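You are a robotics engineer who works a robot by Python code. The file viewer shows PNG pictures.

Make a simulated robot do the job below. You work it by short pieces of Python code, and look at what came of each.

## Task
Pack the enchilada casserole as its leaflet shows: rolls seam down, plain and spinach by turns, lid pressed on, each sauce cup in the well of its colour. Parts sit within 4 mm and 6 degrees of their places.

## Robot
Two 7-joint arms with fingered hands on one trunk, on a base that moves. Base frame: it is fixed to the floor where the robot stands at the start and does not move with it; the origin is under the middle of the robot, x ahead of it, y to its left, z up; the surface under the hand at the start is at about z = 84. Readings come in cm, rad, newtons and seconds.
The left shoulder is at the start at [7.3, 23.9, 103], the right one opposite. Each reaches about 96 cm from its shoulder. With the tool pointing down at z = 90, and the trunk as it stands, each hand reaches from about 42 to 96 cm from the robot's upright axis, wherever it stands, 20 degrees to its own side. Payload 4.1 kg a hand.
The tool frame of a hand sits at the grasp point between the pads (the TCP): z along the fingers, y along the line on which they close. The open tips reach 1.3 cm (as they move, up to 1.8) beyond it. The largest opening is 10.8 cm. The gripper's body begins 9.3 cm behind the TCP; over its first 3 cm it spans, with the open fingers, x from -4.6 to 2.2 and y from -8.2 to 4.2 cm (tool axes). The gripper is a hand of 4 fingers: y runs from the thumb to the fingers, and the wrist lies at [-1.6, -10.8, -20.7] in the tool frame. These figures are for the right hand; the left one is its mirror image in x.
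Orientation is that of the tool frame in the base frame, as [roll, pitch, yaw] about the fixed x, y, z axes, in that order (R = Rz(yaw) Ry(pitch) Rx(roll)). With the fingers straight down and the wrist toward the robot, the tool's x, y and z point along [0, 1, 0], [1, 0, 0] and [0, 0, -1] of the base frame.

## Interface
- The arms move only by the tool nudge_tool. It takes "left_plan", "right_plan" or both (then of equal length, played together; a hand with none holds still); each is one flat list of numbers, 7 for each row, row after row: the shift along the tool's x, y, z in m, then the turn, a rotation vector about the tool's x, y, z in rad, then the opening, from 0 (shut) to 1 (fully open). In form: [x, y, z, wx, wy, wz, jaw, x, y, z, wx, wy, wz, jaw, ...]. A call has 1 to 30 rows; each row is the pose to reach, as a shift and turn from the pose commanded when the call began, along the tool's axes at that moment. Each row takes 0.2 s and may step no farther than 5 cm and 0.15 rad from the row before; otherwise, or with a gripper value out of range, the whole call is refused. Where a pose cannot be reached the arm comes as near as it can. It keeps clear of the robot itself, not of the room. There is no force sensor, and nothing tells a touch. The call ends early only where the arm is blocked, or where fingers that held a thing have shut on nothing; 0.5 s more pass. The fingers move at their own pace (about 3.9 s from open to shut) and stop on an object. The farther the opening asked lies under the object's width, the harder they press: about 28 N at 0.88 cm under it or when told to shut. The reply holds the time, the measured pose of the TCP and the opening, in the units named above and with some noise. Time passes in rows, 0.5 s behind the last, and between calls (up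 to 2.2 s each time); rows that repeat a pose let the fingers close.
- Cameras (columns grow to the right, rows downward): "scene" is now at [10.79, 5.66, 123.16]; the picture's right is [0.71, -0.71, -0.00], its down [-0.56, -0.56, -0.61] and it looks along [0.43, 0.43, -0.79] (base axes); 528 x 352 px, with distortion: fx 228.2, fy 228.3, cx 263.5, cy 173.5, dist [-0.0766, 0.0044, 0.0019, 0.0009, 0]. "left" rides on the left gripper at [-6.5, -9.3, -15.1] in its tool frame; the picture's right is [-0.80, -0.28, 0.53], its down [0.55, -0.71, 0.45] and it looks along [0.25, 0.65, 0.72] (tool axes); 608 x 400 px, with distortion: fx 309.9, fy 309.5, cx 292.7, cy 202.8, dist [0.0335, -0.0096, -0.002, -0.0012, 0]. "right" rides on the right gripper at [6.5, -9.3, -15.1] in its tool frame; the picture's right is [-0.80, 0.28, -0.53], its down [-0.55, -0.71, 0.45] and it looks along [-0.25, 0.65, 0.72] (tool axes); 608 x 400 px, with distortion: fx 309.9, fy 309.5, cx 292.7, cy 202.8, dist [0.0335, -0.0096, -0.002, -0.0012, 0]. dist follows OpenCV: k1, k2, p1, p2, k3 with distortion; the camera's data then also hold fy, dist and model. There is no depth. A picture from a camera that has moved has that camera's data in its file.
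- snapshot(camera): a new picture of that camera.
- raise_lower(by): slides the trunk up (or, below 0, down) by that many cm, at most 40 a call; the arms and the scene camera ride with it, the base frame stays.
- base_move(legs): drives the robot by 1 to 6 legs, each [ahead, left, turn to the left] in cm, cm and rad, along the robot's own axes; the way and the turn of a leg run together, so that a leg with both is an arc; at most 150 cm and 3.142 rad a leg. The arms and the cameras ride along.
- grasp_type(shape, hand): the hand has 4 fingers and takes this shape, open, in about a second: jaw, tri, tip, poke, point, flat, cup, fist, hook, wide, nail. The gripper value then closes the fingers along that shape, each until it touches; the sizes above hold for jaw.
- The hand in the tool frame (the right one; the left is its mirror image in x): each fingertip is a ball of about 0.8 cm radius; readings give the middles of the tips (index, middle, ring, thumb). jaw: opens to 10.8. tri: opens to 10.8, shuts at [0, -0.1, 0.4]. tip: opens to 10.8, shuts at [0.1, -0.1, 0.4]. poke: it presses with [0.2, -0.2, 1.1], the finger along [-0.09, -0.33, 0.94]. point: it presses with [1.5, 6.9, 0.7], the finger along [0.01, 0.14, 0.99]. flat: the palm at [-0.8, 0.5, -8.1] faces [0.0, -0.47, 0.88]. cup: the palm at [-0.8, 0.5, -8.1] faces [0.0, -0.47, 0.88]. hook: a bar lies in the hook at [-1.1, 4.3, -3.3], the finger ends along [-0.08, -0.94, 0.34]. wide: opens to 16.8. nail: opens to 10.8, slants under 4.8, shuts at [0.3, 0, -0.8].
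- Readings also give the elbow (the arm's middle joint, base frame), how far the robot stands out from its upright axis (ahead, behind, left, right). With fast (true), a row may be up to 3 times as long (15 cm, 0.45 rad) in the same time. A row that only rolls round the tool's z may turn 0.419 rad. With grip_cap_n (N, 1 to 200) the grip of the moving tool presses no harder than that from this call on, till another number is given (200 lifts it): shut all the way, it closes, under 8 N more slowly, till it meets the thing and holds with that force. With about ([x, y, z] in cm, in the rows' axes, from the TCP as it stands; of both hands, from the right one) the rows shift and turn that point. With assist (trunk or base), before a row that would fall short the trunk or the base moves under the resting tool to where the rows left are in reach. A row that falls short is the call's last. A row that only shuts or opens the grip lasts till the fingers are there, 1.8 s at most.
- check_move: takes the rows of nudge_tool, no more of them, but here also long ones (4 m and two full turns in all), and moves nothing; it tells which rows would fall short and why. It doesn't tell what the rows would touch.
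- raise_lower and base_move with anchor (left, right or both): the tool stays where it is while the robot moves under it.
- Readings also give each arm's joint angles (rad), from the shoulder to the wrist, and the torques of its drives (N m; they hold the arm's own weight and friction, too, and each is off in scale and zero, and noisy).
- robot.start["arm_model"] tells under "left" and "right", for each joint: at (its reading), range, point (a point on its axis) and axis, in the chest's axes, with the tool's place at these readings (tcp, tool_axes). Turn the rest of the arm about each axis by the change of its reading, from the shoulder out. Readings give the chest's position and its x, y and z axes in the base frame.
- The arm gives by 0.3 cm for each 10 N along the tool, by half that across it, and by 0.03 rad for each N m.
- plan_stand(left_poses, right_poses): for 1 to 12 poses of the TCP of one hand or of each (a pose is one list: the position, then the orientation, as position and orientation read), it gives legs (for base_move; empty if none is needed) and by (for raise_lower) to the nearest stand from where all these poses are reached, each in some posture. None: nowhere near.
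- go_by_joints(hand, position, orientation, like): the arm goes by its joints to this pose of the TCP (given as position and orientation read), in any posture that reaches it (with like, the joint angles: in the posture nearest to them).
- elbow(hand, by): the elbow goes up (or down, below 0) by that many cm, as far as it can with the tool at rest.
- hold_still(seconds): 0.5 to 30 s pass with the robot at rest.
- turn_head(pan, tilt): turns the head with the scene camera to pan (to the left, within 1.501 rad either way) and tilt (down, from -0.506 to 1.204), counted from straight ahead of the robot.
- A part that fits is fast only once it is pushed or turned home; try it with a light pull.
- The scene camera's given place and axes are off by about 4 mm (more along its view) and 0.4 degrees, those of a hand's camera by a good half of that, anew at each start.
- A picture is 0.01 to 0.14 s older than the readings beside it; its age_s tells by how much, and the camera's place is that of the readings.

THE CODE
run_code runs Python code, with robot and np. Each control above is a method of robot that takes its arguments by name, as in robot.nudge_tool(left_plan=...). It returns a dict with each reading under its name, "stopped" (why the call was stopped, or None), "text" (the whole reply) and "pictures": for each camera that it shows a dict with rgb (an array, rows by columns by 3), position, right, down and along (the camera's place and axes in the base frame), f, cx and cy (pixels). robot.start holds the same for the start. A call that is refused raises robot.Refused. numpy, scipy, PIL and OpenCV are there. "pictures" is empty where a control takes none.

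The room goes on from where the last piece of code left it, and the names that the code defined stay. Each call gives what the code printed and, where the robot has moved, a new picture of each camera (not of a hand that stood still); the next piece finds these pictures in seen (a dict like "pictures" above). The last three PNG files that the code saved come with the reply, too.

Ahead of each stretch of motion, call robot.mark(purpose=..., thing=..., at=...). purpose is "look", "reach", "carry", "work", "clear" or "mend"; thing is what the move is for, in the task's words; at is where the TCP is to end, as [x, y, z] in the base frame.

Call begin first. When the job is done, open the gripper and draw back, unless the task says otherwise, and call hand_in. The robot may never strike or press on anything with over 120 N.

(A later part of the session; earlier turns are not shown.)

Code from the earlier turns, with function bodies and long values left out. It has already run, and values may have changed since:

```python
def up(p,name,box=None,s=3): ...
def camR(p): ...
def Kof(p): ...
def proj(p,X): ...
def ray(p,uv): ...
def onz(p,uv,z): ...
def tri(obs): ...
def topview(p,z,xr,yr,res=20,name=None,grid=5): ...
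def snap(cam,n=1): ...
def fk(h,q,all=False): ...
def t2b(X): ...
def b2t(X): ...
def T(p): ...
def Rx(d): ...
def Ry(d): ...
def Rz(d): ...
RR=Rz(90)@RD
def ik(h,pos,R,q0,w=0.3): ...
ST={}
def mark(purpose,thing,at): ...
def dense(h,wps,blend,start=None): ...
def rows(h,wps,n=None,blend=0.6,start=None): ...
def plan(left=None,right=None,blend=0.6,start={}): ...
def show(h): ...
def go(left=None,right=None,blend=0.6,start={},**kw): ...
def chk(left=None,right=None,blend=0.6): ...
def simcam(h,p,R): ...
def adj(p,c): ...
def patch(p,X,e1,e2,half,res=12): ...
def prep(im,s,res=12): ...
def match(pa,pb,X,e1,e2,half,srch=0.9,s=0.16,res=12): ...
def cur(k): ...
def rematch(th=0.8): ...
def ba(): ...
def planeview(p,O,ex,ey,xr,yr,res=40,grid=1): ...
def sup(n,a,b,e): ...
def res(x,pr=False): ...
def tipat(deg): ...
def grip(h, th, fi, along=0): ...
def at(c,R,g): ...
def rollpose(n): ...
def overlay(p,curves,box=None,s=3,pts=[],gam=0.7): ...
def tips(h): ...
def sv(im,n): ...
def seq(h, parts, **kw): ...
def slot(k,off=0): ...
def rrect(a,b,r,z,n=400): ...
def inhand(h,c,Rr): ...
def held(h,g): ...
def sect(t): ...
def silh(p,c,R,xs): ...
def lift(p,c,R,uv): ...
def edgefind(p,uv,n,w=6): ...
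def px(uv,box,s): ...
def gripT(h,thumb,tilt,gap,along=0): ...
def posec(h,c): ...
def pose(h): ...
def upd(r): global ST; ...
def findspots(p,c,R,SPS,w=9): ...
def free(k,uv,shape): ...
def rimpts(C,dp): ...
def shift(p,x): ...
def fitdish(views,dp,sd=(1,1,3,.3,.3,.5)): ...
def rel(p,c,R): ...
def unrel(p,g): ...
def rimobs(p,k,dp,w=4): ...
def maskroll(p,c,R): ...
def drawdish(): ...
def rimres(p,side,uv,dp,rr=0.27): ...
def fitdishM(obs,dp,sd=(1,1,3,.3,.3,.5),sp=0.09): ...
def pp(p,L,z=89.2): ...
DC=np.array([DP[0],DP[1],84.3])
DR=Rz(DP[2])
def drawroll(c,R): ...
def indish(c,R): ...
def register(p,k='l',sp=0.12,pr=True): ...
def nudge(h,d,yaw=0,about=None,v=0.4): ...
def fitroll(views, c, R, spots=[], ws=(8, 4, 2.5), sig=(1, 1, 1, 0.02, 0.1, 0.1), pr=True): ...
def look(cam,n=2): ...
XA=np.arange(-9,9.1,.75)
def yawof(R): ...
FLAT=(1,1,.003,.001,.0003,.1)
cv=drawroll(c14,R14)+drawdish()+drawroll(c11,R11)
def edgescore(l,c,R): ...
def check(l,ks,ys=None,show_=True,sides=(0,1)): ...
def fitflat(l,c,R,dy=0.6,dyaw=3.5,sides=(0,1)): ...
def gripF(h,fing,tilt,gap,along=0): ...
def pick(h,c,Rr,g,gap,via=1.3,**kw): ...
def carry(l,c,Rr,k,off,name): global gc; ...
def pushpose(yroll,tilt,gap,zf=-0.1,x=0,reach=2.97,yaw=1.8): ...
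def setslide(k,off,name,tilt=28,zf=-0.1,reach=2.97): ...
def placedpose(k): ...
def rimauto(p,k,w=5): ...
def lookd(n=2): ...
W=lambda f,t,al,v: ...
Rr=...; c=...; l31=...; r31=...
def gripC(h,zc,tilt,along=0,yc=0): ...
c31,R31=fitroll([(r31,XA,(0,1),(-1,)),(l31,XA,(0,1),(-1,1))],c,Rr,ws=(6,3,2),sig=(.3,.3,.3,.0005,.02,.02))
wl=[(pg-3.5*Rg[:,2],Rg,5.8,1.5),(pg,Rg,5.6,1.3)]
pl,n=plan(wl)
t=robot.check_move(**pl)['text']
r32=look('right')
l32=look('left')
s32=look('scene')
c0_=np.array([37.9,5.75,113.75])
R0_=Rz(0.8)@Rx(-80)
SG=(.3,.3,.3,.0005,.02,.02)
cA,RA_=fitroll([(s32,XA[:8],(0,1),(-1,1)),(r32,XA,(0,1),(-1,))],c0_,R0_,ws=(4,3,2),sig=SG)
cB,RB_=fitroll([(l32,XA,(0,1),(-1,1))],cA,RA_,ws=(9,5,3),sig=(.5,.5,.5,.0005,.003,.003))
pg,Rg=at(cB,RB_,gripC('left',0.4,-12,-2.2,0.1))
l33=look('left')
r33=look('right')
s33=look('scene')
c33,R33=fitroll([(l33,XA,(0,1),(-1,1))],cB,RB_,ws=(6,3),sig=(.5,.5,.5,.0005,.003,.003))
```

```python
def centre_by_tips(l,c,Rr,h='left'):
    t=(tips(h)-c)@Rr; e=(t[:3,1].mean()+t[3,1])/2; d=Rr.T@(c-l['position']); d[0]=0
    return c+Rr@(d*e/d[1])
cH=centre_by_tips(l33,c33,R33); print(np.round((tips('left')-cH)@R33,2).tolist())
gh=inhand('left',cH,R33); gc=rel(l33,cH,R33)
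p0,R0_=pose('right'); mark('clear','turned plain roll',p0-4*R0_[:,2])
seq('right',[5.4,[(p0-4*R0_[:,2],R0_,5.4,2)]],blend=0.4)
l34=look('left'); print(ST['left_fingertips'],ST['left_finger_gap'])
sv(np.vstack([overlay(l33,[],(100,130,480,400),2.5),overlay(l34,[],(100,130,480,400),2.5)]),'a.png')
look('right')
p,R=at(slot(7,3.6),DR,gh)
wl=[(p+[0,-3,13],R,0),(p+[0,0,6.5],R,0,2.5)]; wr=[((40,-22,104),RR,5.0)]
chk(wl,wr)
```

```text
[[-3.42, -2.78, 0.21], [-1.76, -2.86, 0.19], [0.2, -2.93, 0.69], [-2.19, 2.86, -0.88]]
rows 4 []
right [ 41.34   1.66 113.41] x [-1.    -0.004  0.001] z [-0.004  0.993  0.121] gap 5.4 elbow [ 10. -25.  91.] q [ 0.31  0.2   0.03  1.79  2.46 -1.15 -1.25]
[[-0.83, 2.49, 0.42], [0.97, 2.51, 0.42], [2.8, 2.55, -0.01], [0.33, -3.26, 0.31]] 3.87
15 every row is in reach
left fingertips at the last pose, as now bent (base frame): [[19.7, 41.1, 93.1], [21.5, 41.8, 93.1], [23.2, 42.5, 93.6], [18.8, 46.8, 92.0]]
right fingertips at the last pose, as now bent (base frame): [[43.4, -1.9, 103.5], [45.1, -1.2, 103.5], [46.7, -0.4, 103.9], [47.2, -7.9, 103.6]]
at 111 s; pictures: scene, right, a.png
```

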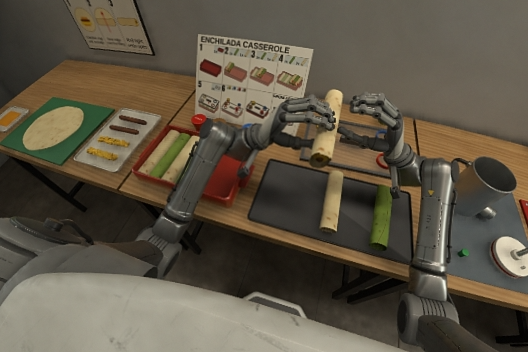

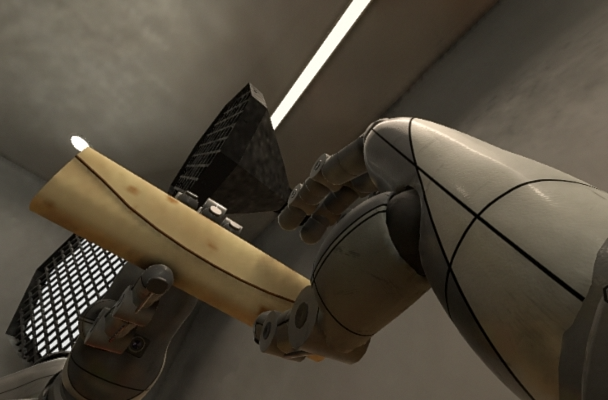

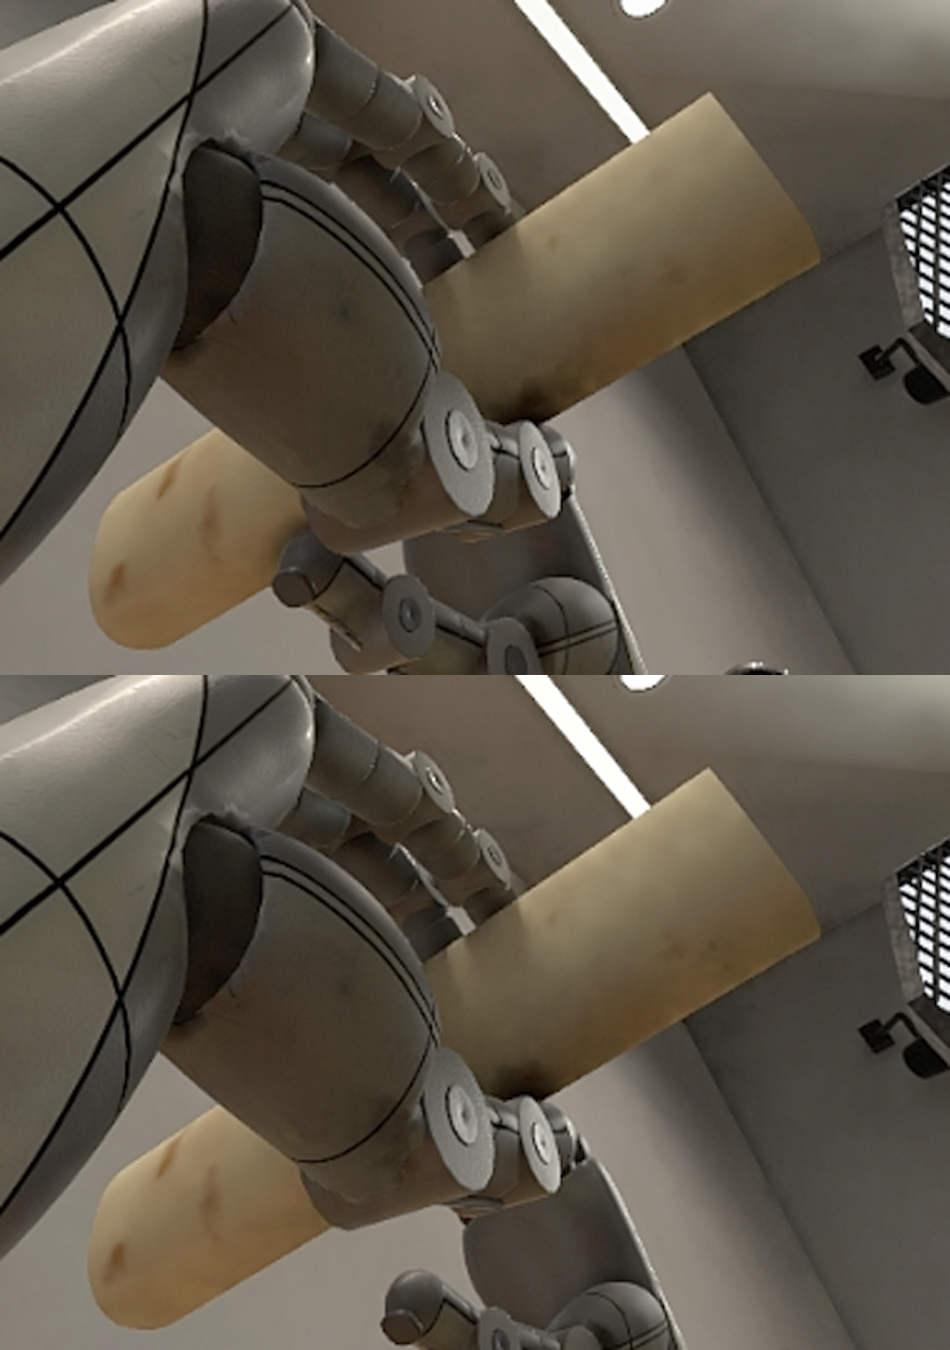

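```python
wr=[((40,-8,112),Rx(45)@RR,5.2),((40,-22,104),RR,5.0)]
mark('carry','turned plain roll',p)
go(wl,wr); print(ST['left_fingertips'])
REF=4
l35=lookd(); s35=look('scene'); r35=look('right'); c,Rr=unrel(l35,gc); indish(c,Rr)
c35,R35=fitroll([(l35,XA,(0,1),(-1,1)),(s35,XA[:7],(0,1),(-1,1)),(r35,np.r_[XA[:5],XA[-8:]],(0,1),(-1,1))],c,Rr,ws=(4,3,2),sig=(.5,.3,.3,.0005,.05,.05)); indish(c35,R35)
print(np.round((tips('left')-c35)@R35,2).tolist())
cv=drawroll(c35,R35)+drawdish()
sv(overlay(l35,cv+drawroll(*placedpose(4)),None,2.5),'a.png'); sv(overlay(s35,cv,(120,70,290,220),7,tips('left')),'b.png'); sv(overlay(r35,cv,(250,0,450,130),7,tips('left')),'c.png')
```

```text
rows 15 ["left joints allow a turn about the tool's z of: [2.793, -2.269]", "right joints allow a turn about the tool's z of: [2.967, -2.793]"]
left [35.19 32.76 92.9 ] x [ 1.    -0.031  0.001] z [-0.006 -0.213 -0.977] gap 3.89 elbow [  6.  63. 109.] q [ 0.29  1.08 -0.3   2.09  1.85 -1.26 -0.95]
right [ 40.3  -22.17 103.98] x [-1.     0.002  0.   ] z [ 0.     0.006 -1.   ] gap 5.1 elbow [ 13. -51. 116.] q [ 0.59  1.16 -0.32  2.08  1.84 -1.44 -0.68]
[[-0.83, 2.49, 0.42], [0.97, 2.51, 0.42], [2.82, 2.6, 0.13], [0.33, -3.26, 0.31]]
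reg [ 0.04 -0.   -0.13] [ 0.0002  0.0002 -0.0001] {'far': (2, 0.17), 'near': (27, 0.07)}
numpy/_core/fromnumeric.py:3860: RuntimeWarning: Mean of empty slice.
  return _methods._mean(a, axis=axis, dtype=dtype,
numpy/_core/_methods.py:144: RuntimeWarning: invalid value encountered in scalar divide
  ret = ret.dtype.type(ret / rcount)
Traceback (most recent call last):
  File "code56", line 6, in <module>
    l35=lookd(); s35=look('scene'); r35=look('right'); c,Rr=unrel(l35,gc); indish(c,Rr)
  File "code46", line 15, in lookd
    c0,R0_=placedpose(REF); c,_=fitflat(b,c0,R0_,dy=.5,dyaw=0); d=(c0-c)@DR; print('ref',np.round(d,2))
                                ~~~~~~~^^^^^^^^^^^^^^^^^^^^^^^
  File "code36", line 6, in fitflat
    return fitroll([(l,XA,sides,(-1,1))],c,R,sig=FLAT,ws=(4,3,2))
  File "code31", line 28, in fitroll
    if pr: print('roll',np.round(c,2),'rpy',np.round(Rot.from_matrix(R).as_euler('xyz',degrees=True),1),'res',round(float(np.median(abs(s.fun[6:]))),2),round(float(abs(s.fun[6:]).max()),2),[len(e[1]) for e in ed])
                                                                                                                                                                    ~~~~~~~~~~~~~~~~~~^^
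ValueError: zero-size array to reduction operation maximum which has no identity
at 115 s; pictures: scene, right, left
```

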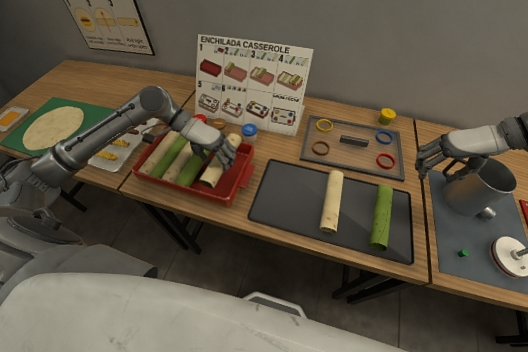

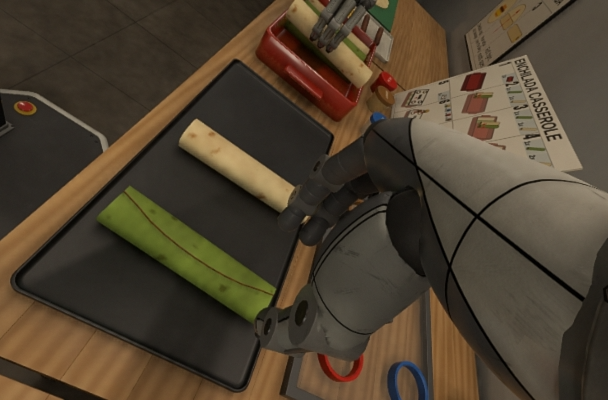

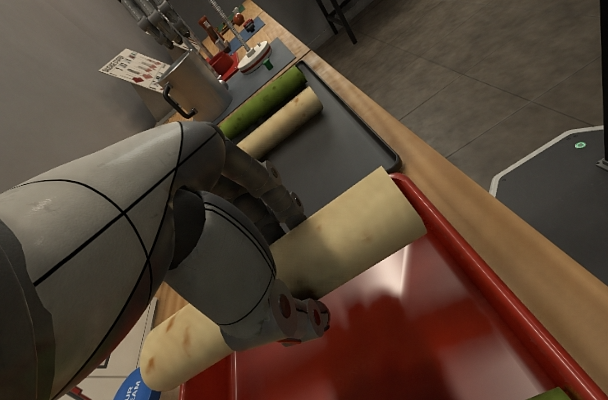

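```python
REF=None
l35=lookd(); s35=look('scene'); r35=look('right'); c,Rr=unrel(l35,gc); indish(c,Rr)
c35,R35=fitroll([(l35,XA,(0,1),(-1,1)),(s35,XA[:7],(0,1),(-1,1)),(r35,np.r_[XA[:5],XA[-8:]],(0,1),(-1,1))],c,Rr,ws=(4,3,2),sig=(.5,.3,.3,.0005,.05,.05)); indish(c35,R35)
print(np.round((tips('left')-c35)@R35,2).tolist())
cv=drawroll(c35,R35)+drawdish()
sv(overlay(l35,cv+drawroll(*placedpose(4)),(100,100,608,400),3.2),'a.png'); sv(overlay(s35,cv,(120,70,290,220),7,tips('left')),'b.png'); sv(overlay(r35,cv,(240,0,420,130),8,tips('left')),'c.png')
```

```text
reg [ 0.04 -0.   -0.13] [ 0.0002  0.0002 -0.0001] {'far': (2, 0.17), 'near': (27, 0.08)}
in dish [  0.15 -10.51   8.39] rpy [-0.1 -0.1  0.1]
roll [37.94 32.85 92.53] rpy [-0.1  2.7 -2.2] res 0.29 1.64 [10, 14, 7, 3, 7, 7, 7, 7, 13, 12, 3, 7]
in dish [  0.15 -10.72   8.13] rpy [-0.1  2.7 -1. ]
[[-3.38, -2.63, 0.3], [-1.59, -2.64, 0.39], [0.25, -2.65, 0.78], [-2.21, 3.03, -0.73]]
at 115 s; pictures: a.png, b.png, c.png
```

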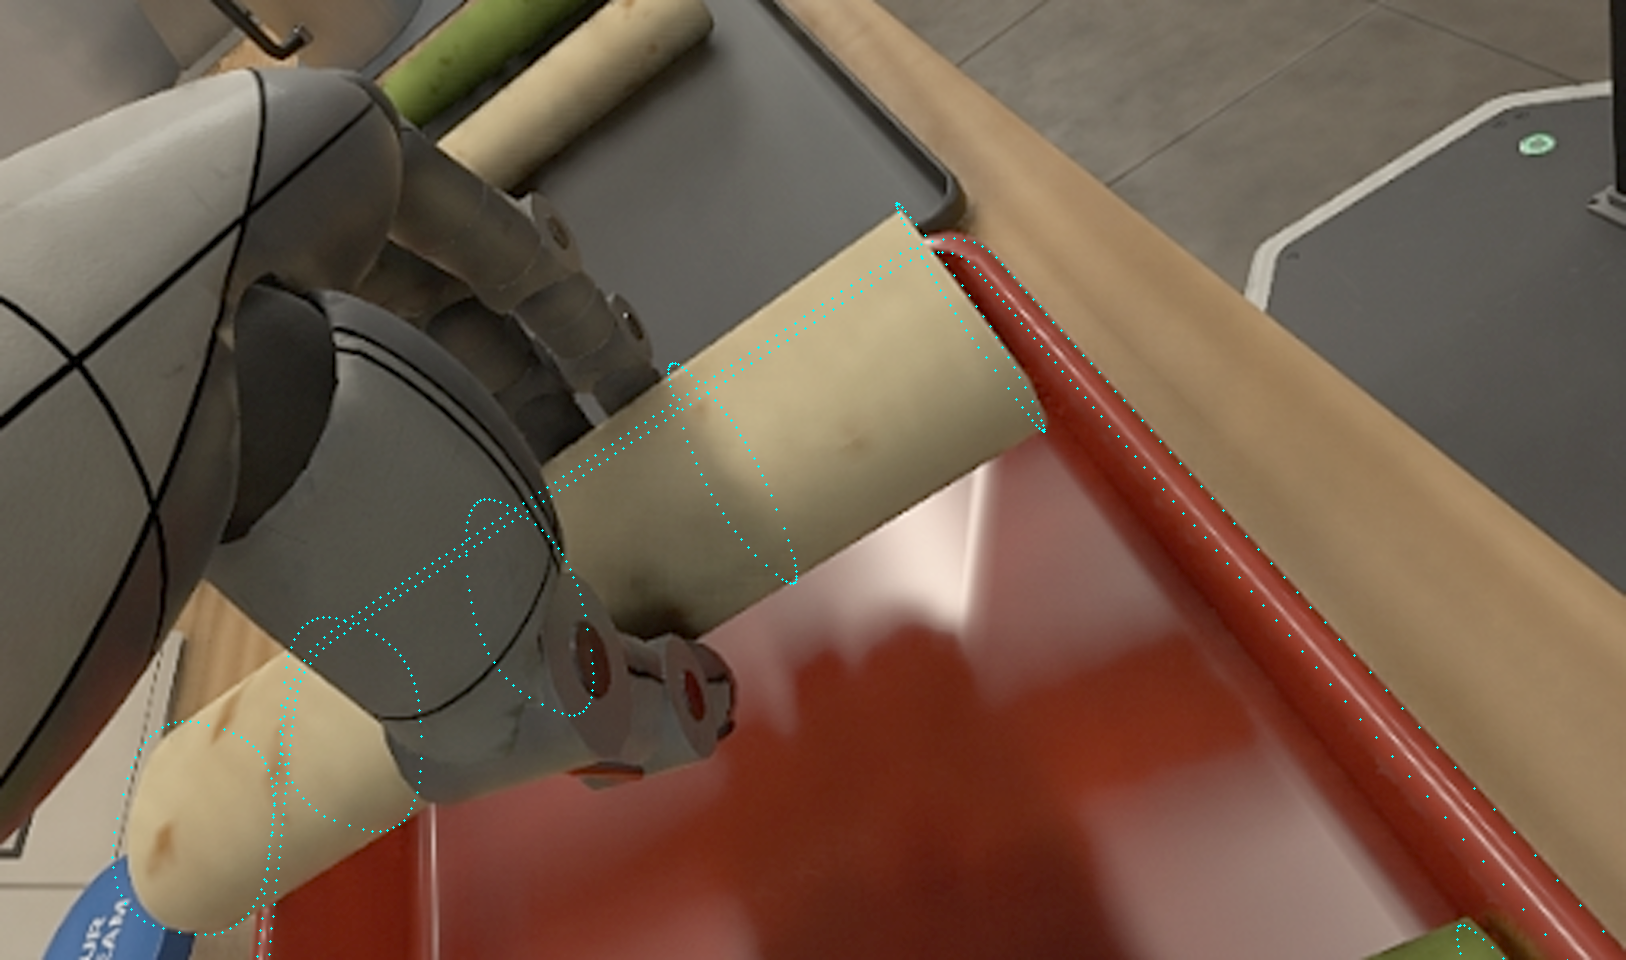

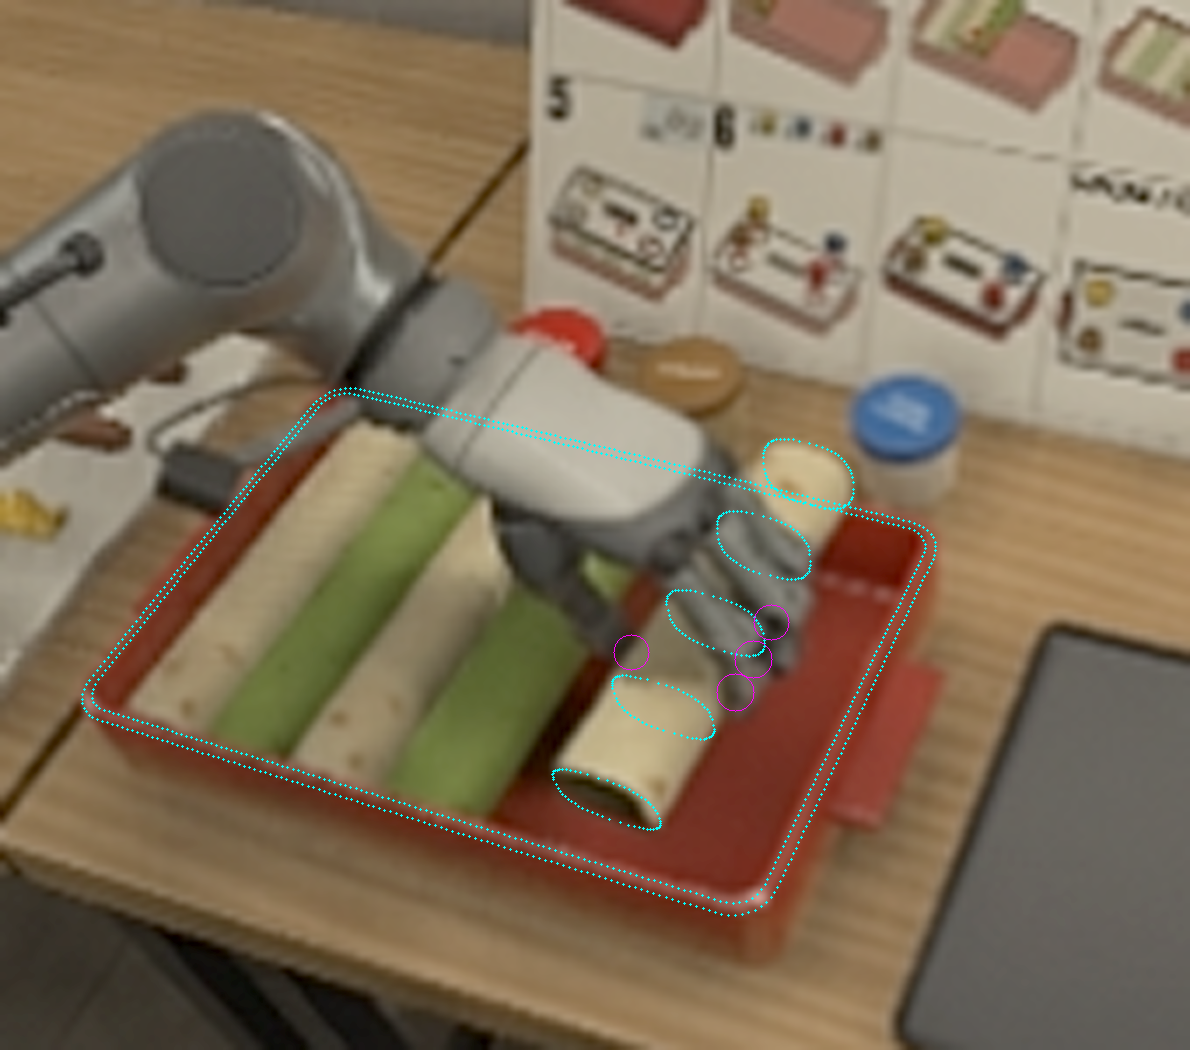

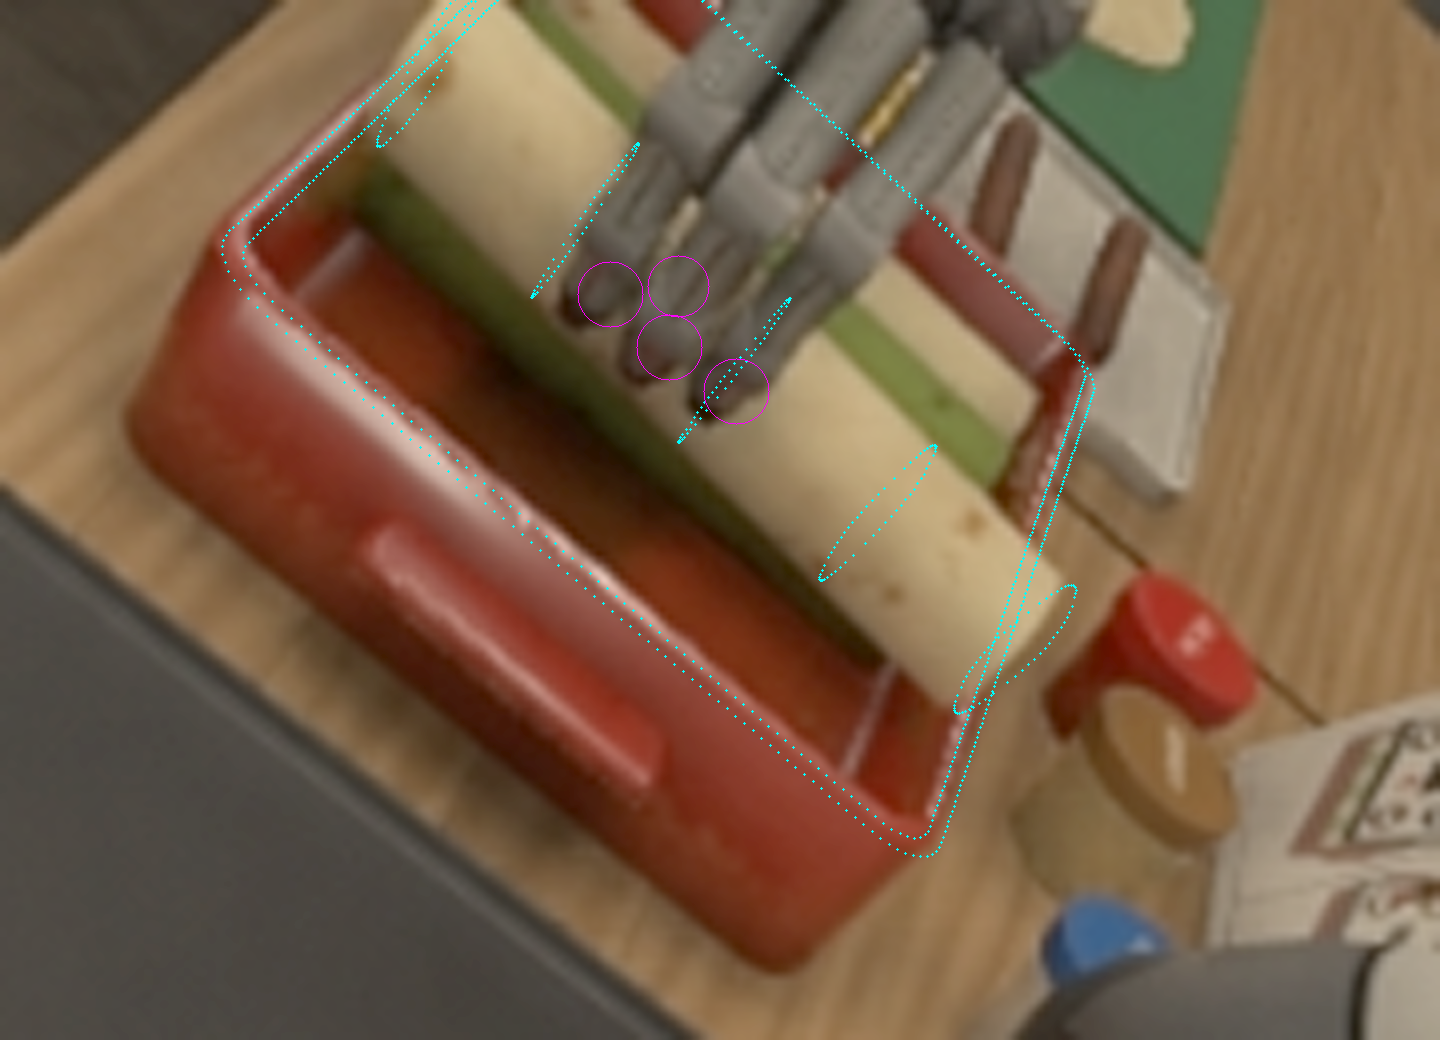

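```python
c35=c35-0.1*R35[:,0]; gh=inhand('left',c35,R35); gc=rel(l35,c35,R35)
p,R=at(slot(7,3.6)+[0,0,-0.05],DR,gh)
def thumbpush(yroll,tilt,gap,zt=0.4,reach=2.95,x=0):
    return at(DC+DR@np.array([0,yroll,1.75]),DR,gripT('left',(reach,zt),tilt,gap,x))
pa,Ra=thumbpush(-10.5+0.6,-35,4.6); pb,Rb=thumbpush(-13.7,-35,3.4)
parts=[[(p+[0,0,5.3],R,0,1.2),(p,R,0,1.2)],5.0,[(p+DR@np.array([0,0.35,0.2]),R,5.0,0.6),(pa,Ra,4.6,1),(pb,Rb,3.4,0.6)]]
seq('left',parts,blend=0.5,check=True)
mark('carry','turned plain roll',pb)
seq('left',parts[:2],blend=0.5)
l36=lookd(); o=check(l36,[7],[-10.5]); print(np.round((tips('left')-DC)@DR,2))
```

```text
19 every row is in reach
left fingertips at the last pose, as now bent (base frame): [[22.2, 40.4, 89.5], [24.0, 41.1, 89.5], [25.6, 41.9, 89.8], [21.6, 45.3, 86.3]]
rows 8 []
left [35.19 32.89 86.68] x [ 0.999 -0.012  0.051] z [ 0.047 -0.206 -0.977] gap 5.15 elbow [  4.  62. 106.] q [ 0.21  1.02 -0.36  2.04  1.73 -1.18 -1.06]
reg [ 0.03 -0.   -0.05] [0.0001 0.0001 0.0001] {'far': (2, 0.05), 'near': (28, -0.0)}
roll [37.9  32.62 86.1 ] rpy [ 0.  -0.  -0.5] res 0.3 0.87 [9, 15, 6, 7]
7 in dish [  0.12 -10.96   1.7 ] rpy [ 0.  -0.   0.7]
[[ -3.35 -13.81   2.4 ]
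 [ -1.44 -13.81   2.6 ]
 [  0.36 -13.82   2.92]
 [ -2.13  -7.3    1.3 ]]
at 118 s; pictures: scene, left, a.png
```

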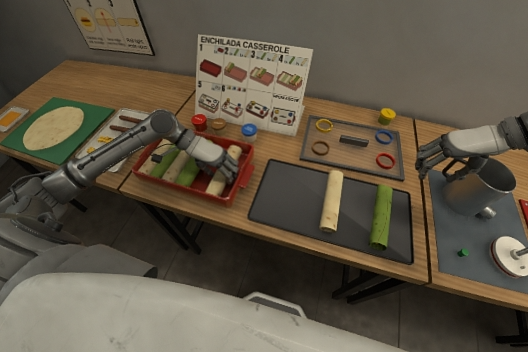

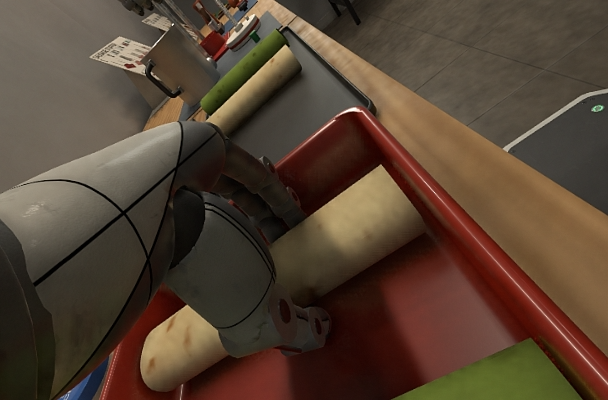

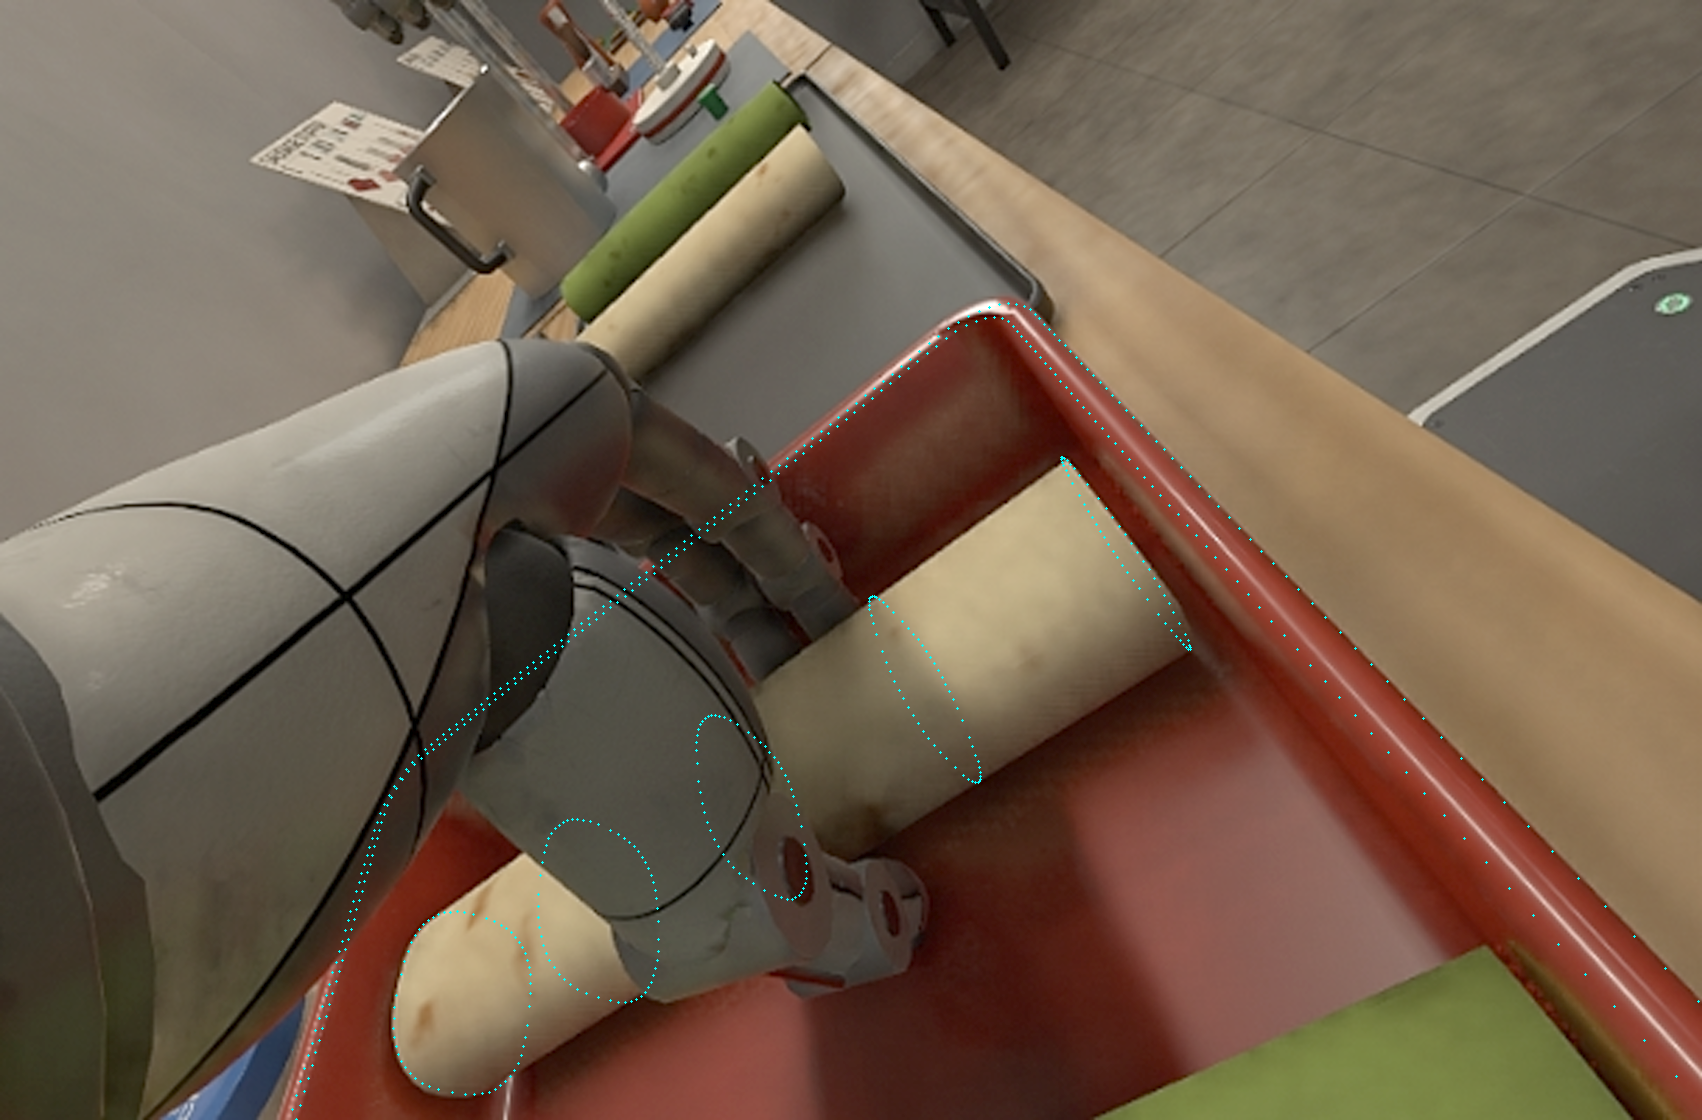

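```python
pm,Rm=thumbpush(-10.5,-22,5.0,0.1,x=-1.6); pa,Ra=thumbpush(-10.55,-35,4.6,x=0.3); pb,Rb=thumbpush(-13.85,-35,3.4,x=0.25)
seq('left',[[(pm,Rm,5.0,1),(pa,Ra,4.6,1),(pb,Rb,3.4,0.55)]],blend=0.4)
l37=lookd(); o=check(l37,[7],[-13.9]); print(np.round((tips('left')-DC)@DR,2)); s37=look('scene'); r37=look('right')
cv=drawroll(*o[7])+drawdish()
sv(overlay(s37,cv,(120,70,290,220),7,tips('left')),'b.png'); sv(overlay(r37,cv,(240,0,420,130),7,tips('left')),'c.png')
```

```text
rows 10 []
left [37.5  30.88 88.19] x [ 1.    -0.02  -0.003] z [-0.014 -0.577 -0.816] gap 3.01 elbow [  6.  58. 102.] q [ 0.23  0.87 -0.22  1.73  2.12 -1.32 -1.33]
reg [-0.1   0.   -0.12] [ 0.0002  0.0006 -0.0005] {'far': (13, 0.3), 'near': (14, -0.22)}
roll [37.73 29.21 86.1 ] rpy [ 0.  -0.   2.3] res 0.42 0.8 [14, 12, 7, 7]
7 in dish [ 1.000e-02 -1.437e+01  1.700e+00] rpy [ 0.  -0.   3.5]
[[ -0.98 -14.44   4.56]
 [  0.91 -14.6    4.68]
 [  2.73 -14.     4.7 ]
 [ -0.06 -10.85   2.16]]
at 120 s; pictures: scene, left, a.png, b.png, c.png
```

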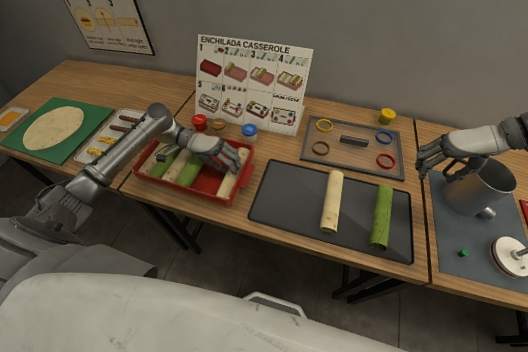

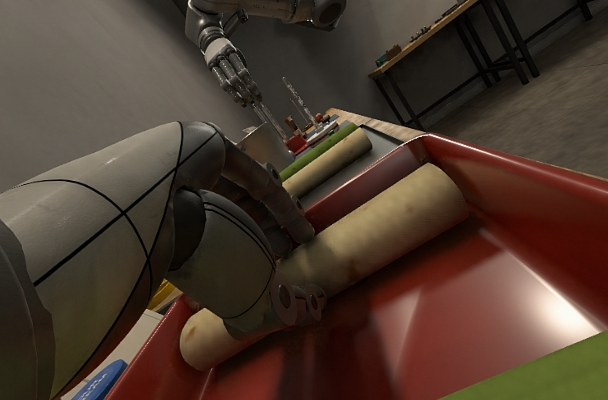

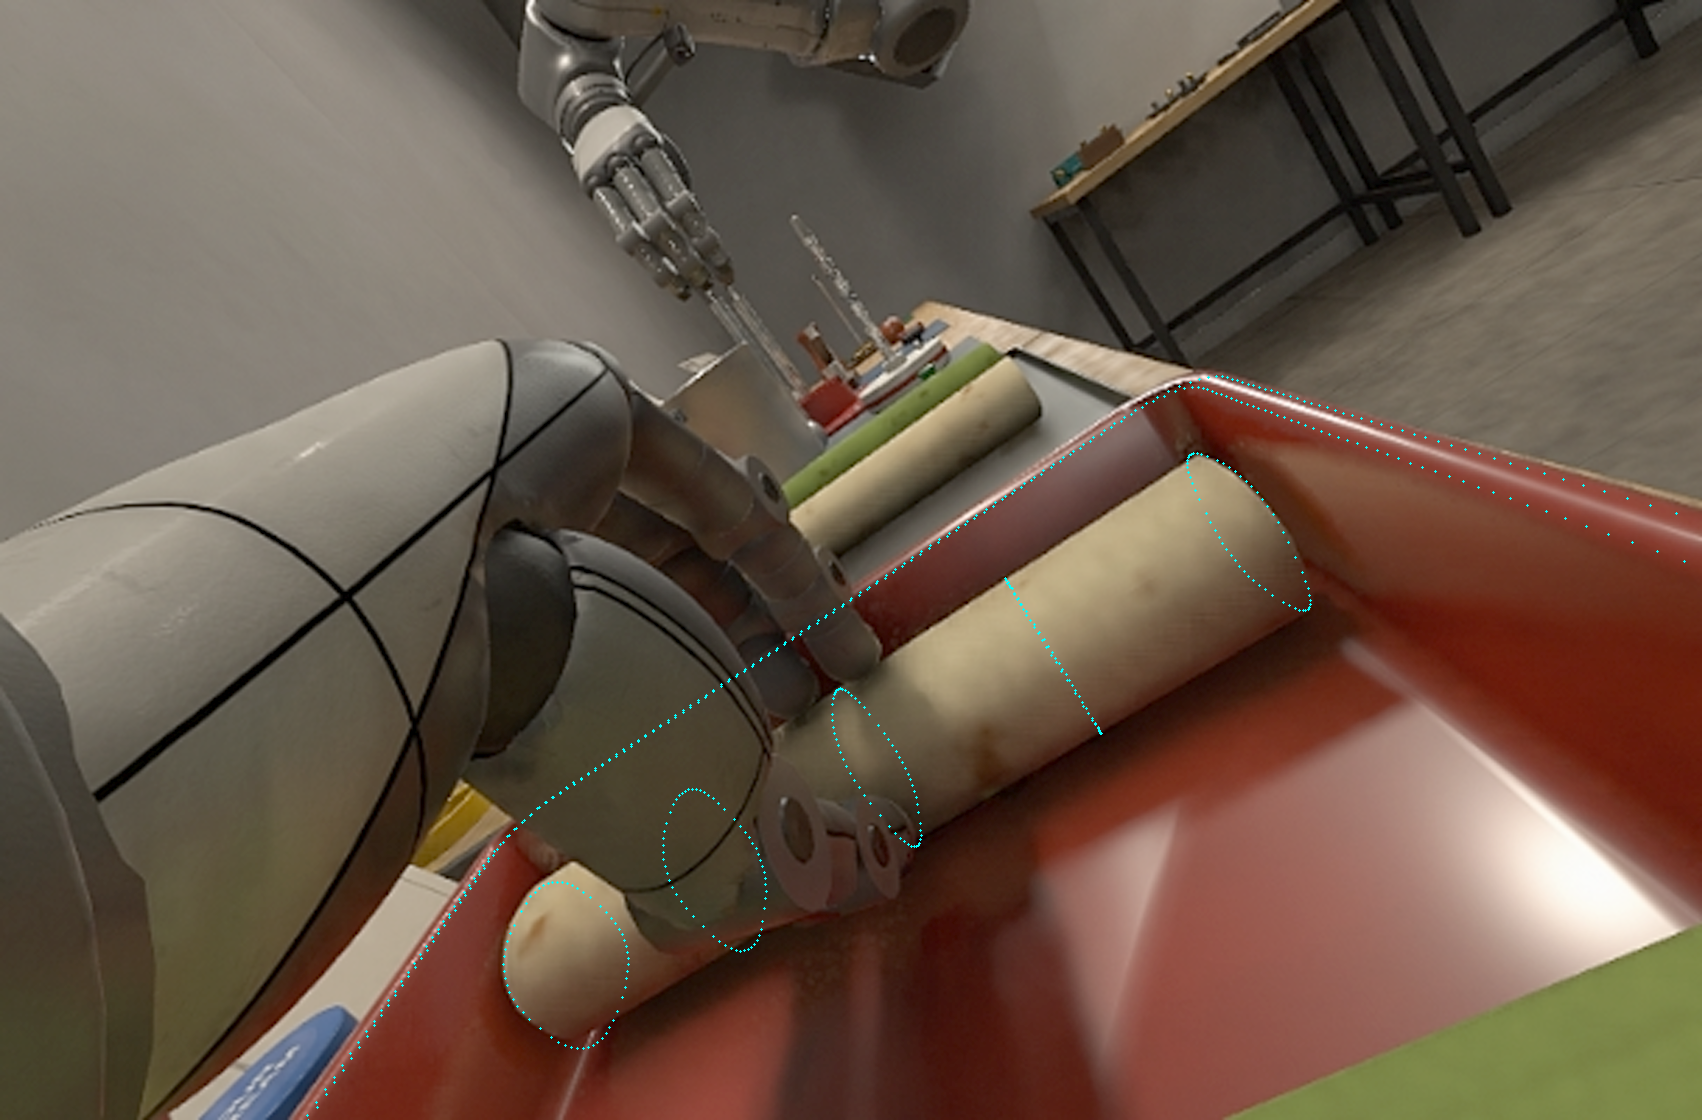

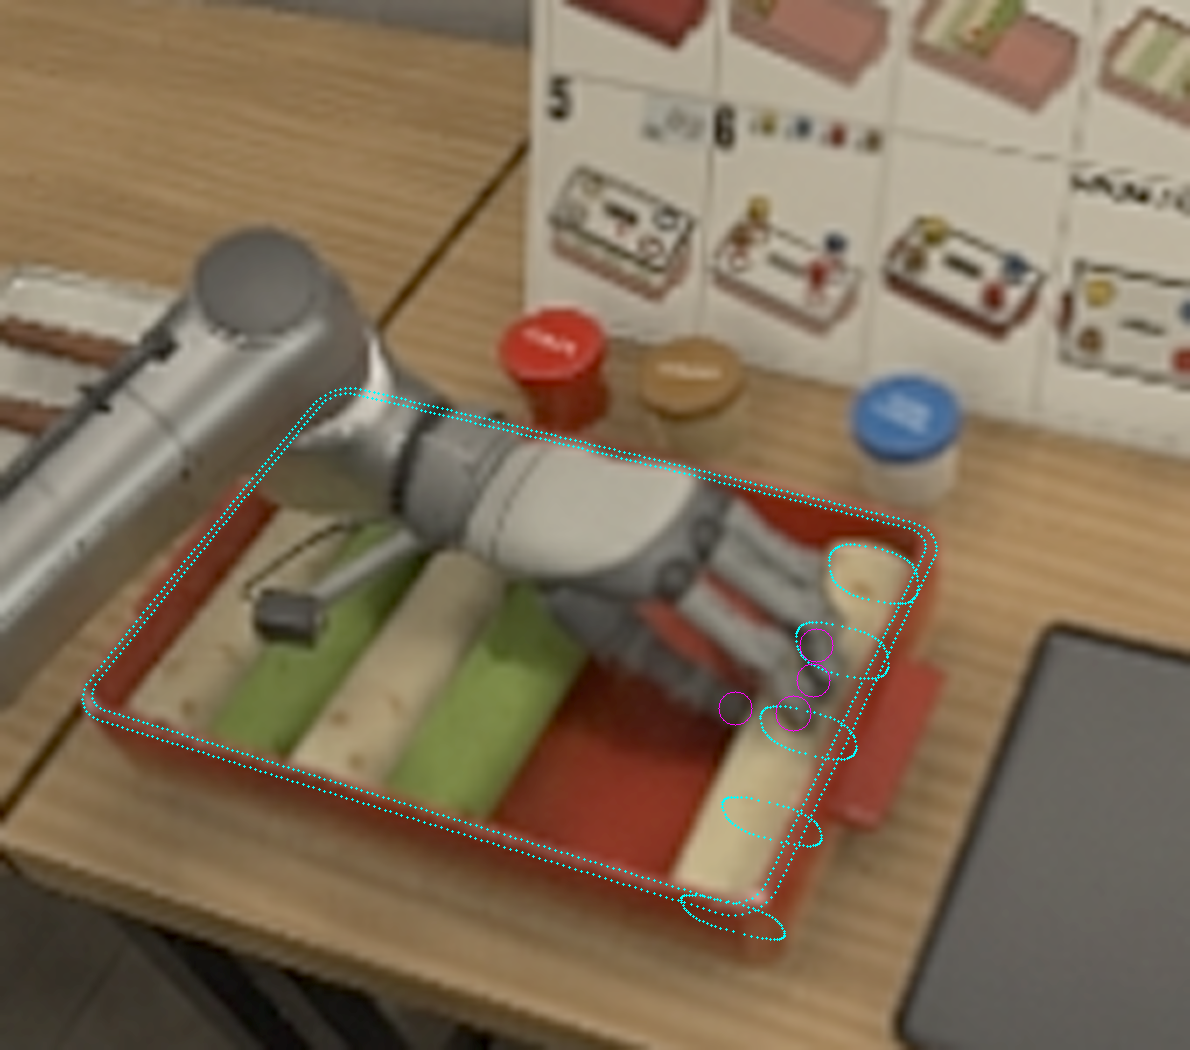

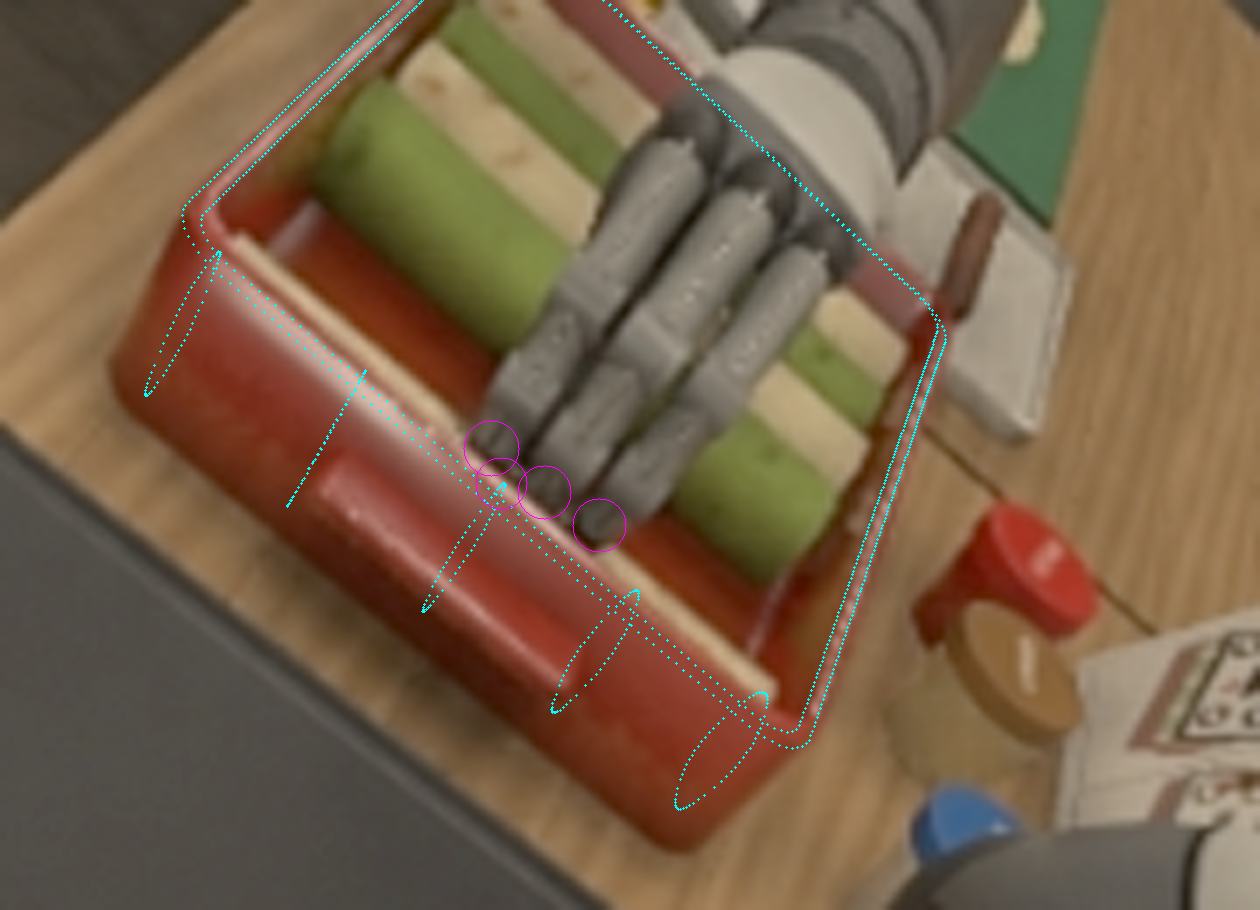

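```python
c0_=DC+DR@np.array([0.05,-13.7,1.7])
for sd in (0,1):
    X=silh(s37,c0_,DR,np.array([0.]))[sd]; print(sd,X, silh(r37,c0_,DR,np.array([0.]))[sd])
def leftside(p,c,R): return (int(silh(p,c,R,np.array([0.]))[1][0,1]>0),)
XS=np.r_[np.arange(-8,-3,.5),np.arange(6.5,9,.5)]
indish(*fitroll([(s37,XS,leftside(s37,c0_,DR),(1,))],c0_,DR,sig=FLAT,ws=(2,2)))
indish(*fitroll([(r37,XS,leftside(r37,c0_,DR))],c0_,DR,sig=FLAT,ws=(2,2)))
sv(np.hstack([planeview(k,(DC[0],DC[1],86.1),-DR[:,1],DR[:,0],(-4,21),(-13,13),34) for k in (s37,r37)]),'b.png')
```

```text
0 [[ 0.         -2.18238965 -0.7985572 ]] [[ 0.         -1.59181234 -1.50879296]]
1 [[0.         2.15013007 0.88361859]] [[0.         1.51047516 1.55273762]]
roll [37.81 29.66 86.1 ] rpy [ 0.  -0.   0.2] res 0.07 0.78 [15, 7]
in dish [  0.09 -13.92   1.7 ] rpy [ 0.  -0.   1.4]
roll [37.78 30.45 86.1 ] rpy [ 0. -0. -0.] res 0.06 0.09 [15]
in dish [  0.04 -13.13   1.7 ] rpy [ 0.  -0.   1.2]
at 120 s; pictures: b.png
```

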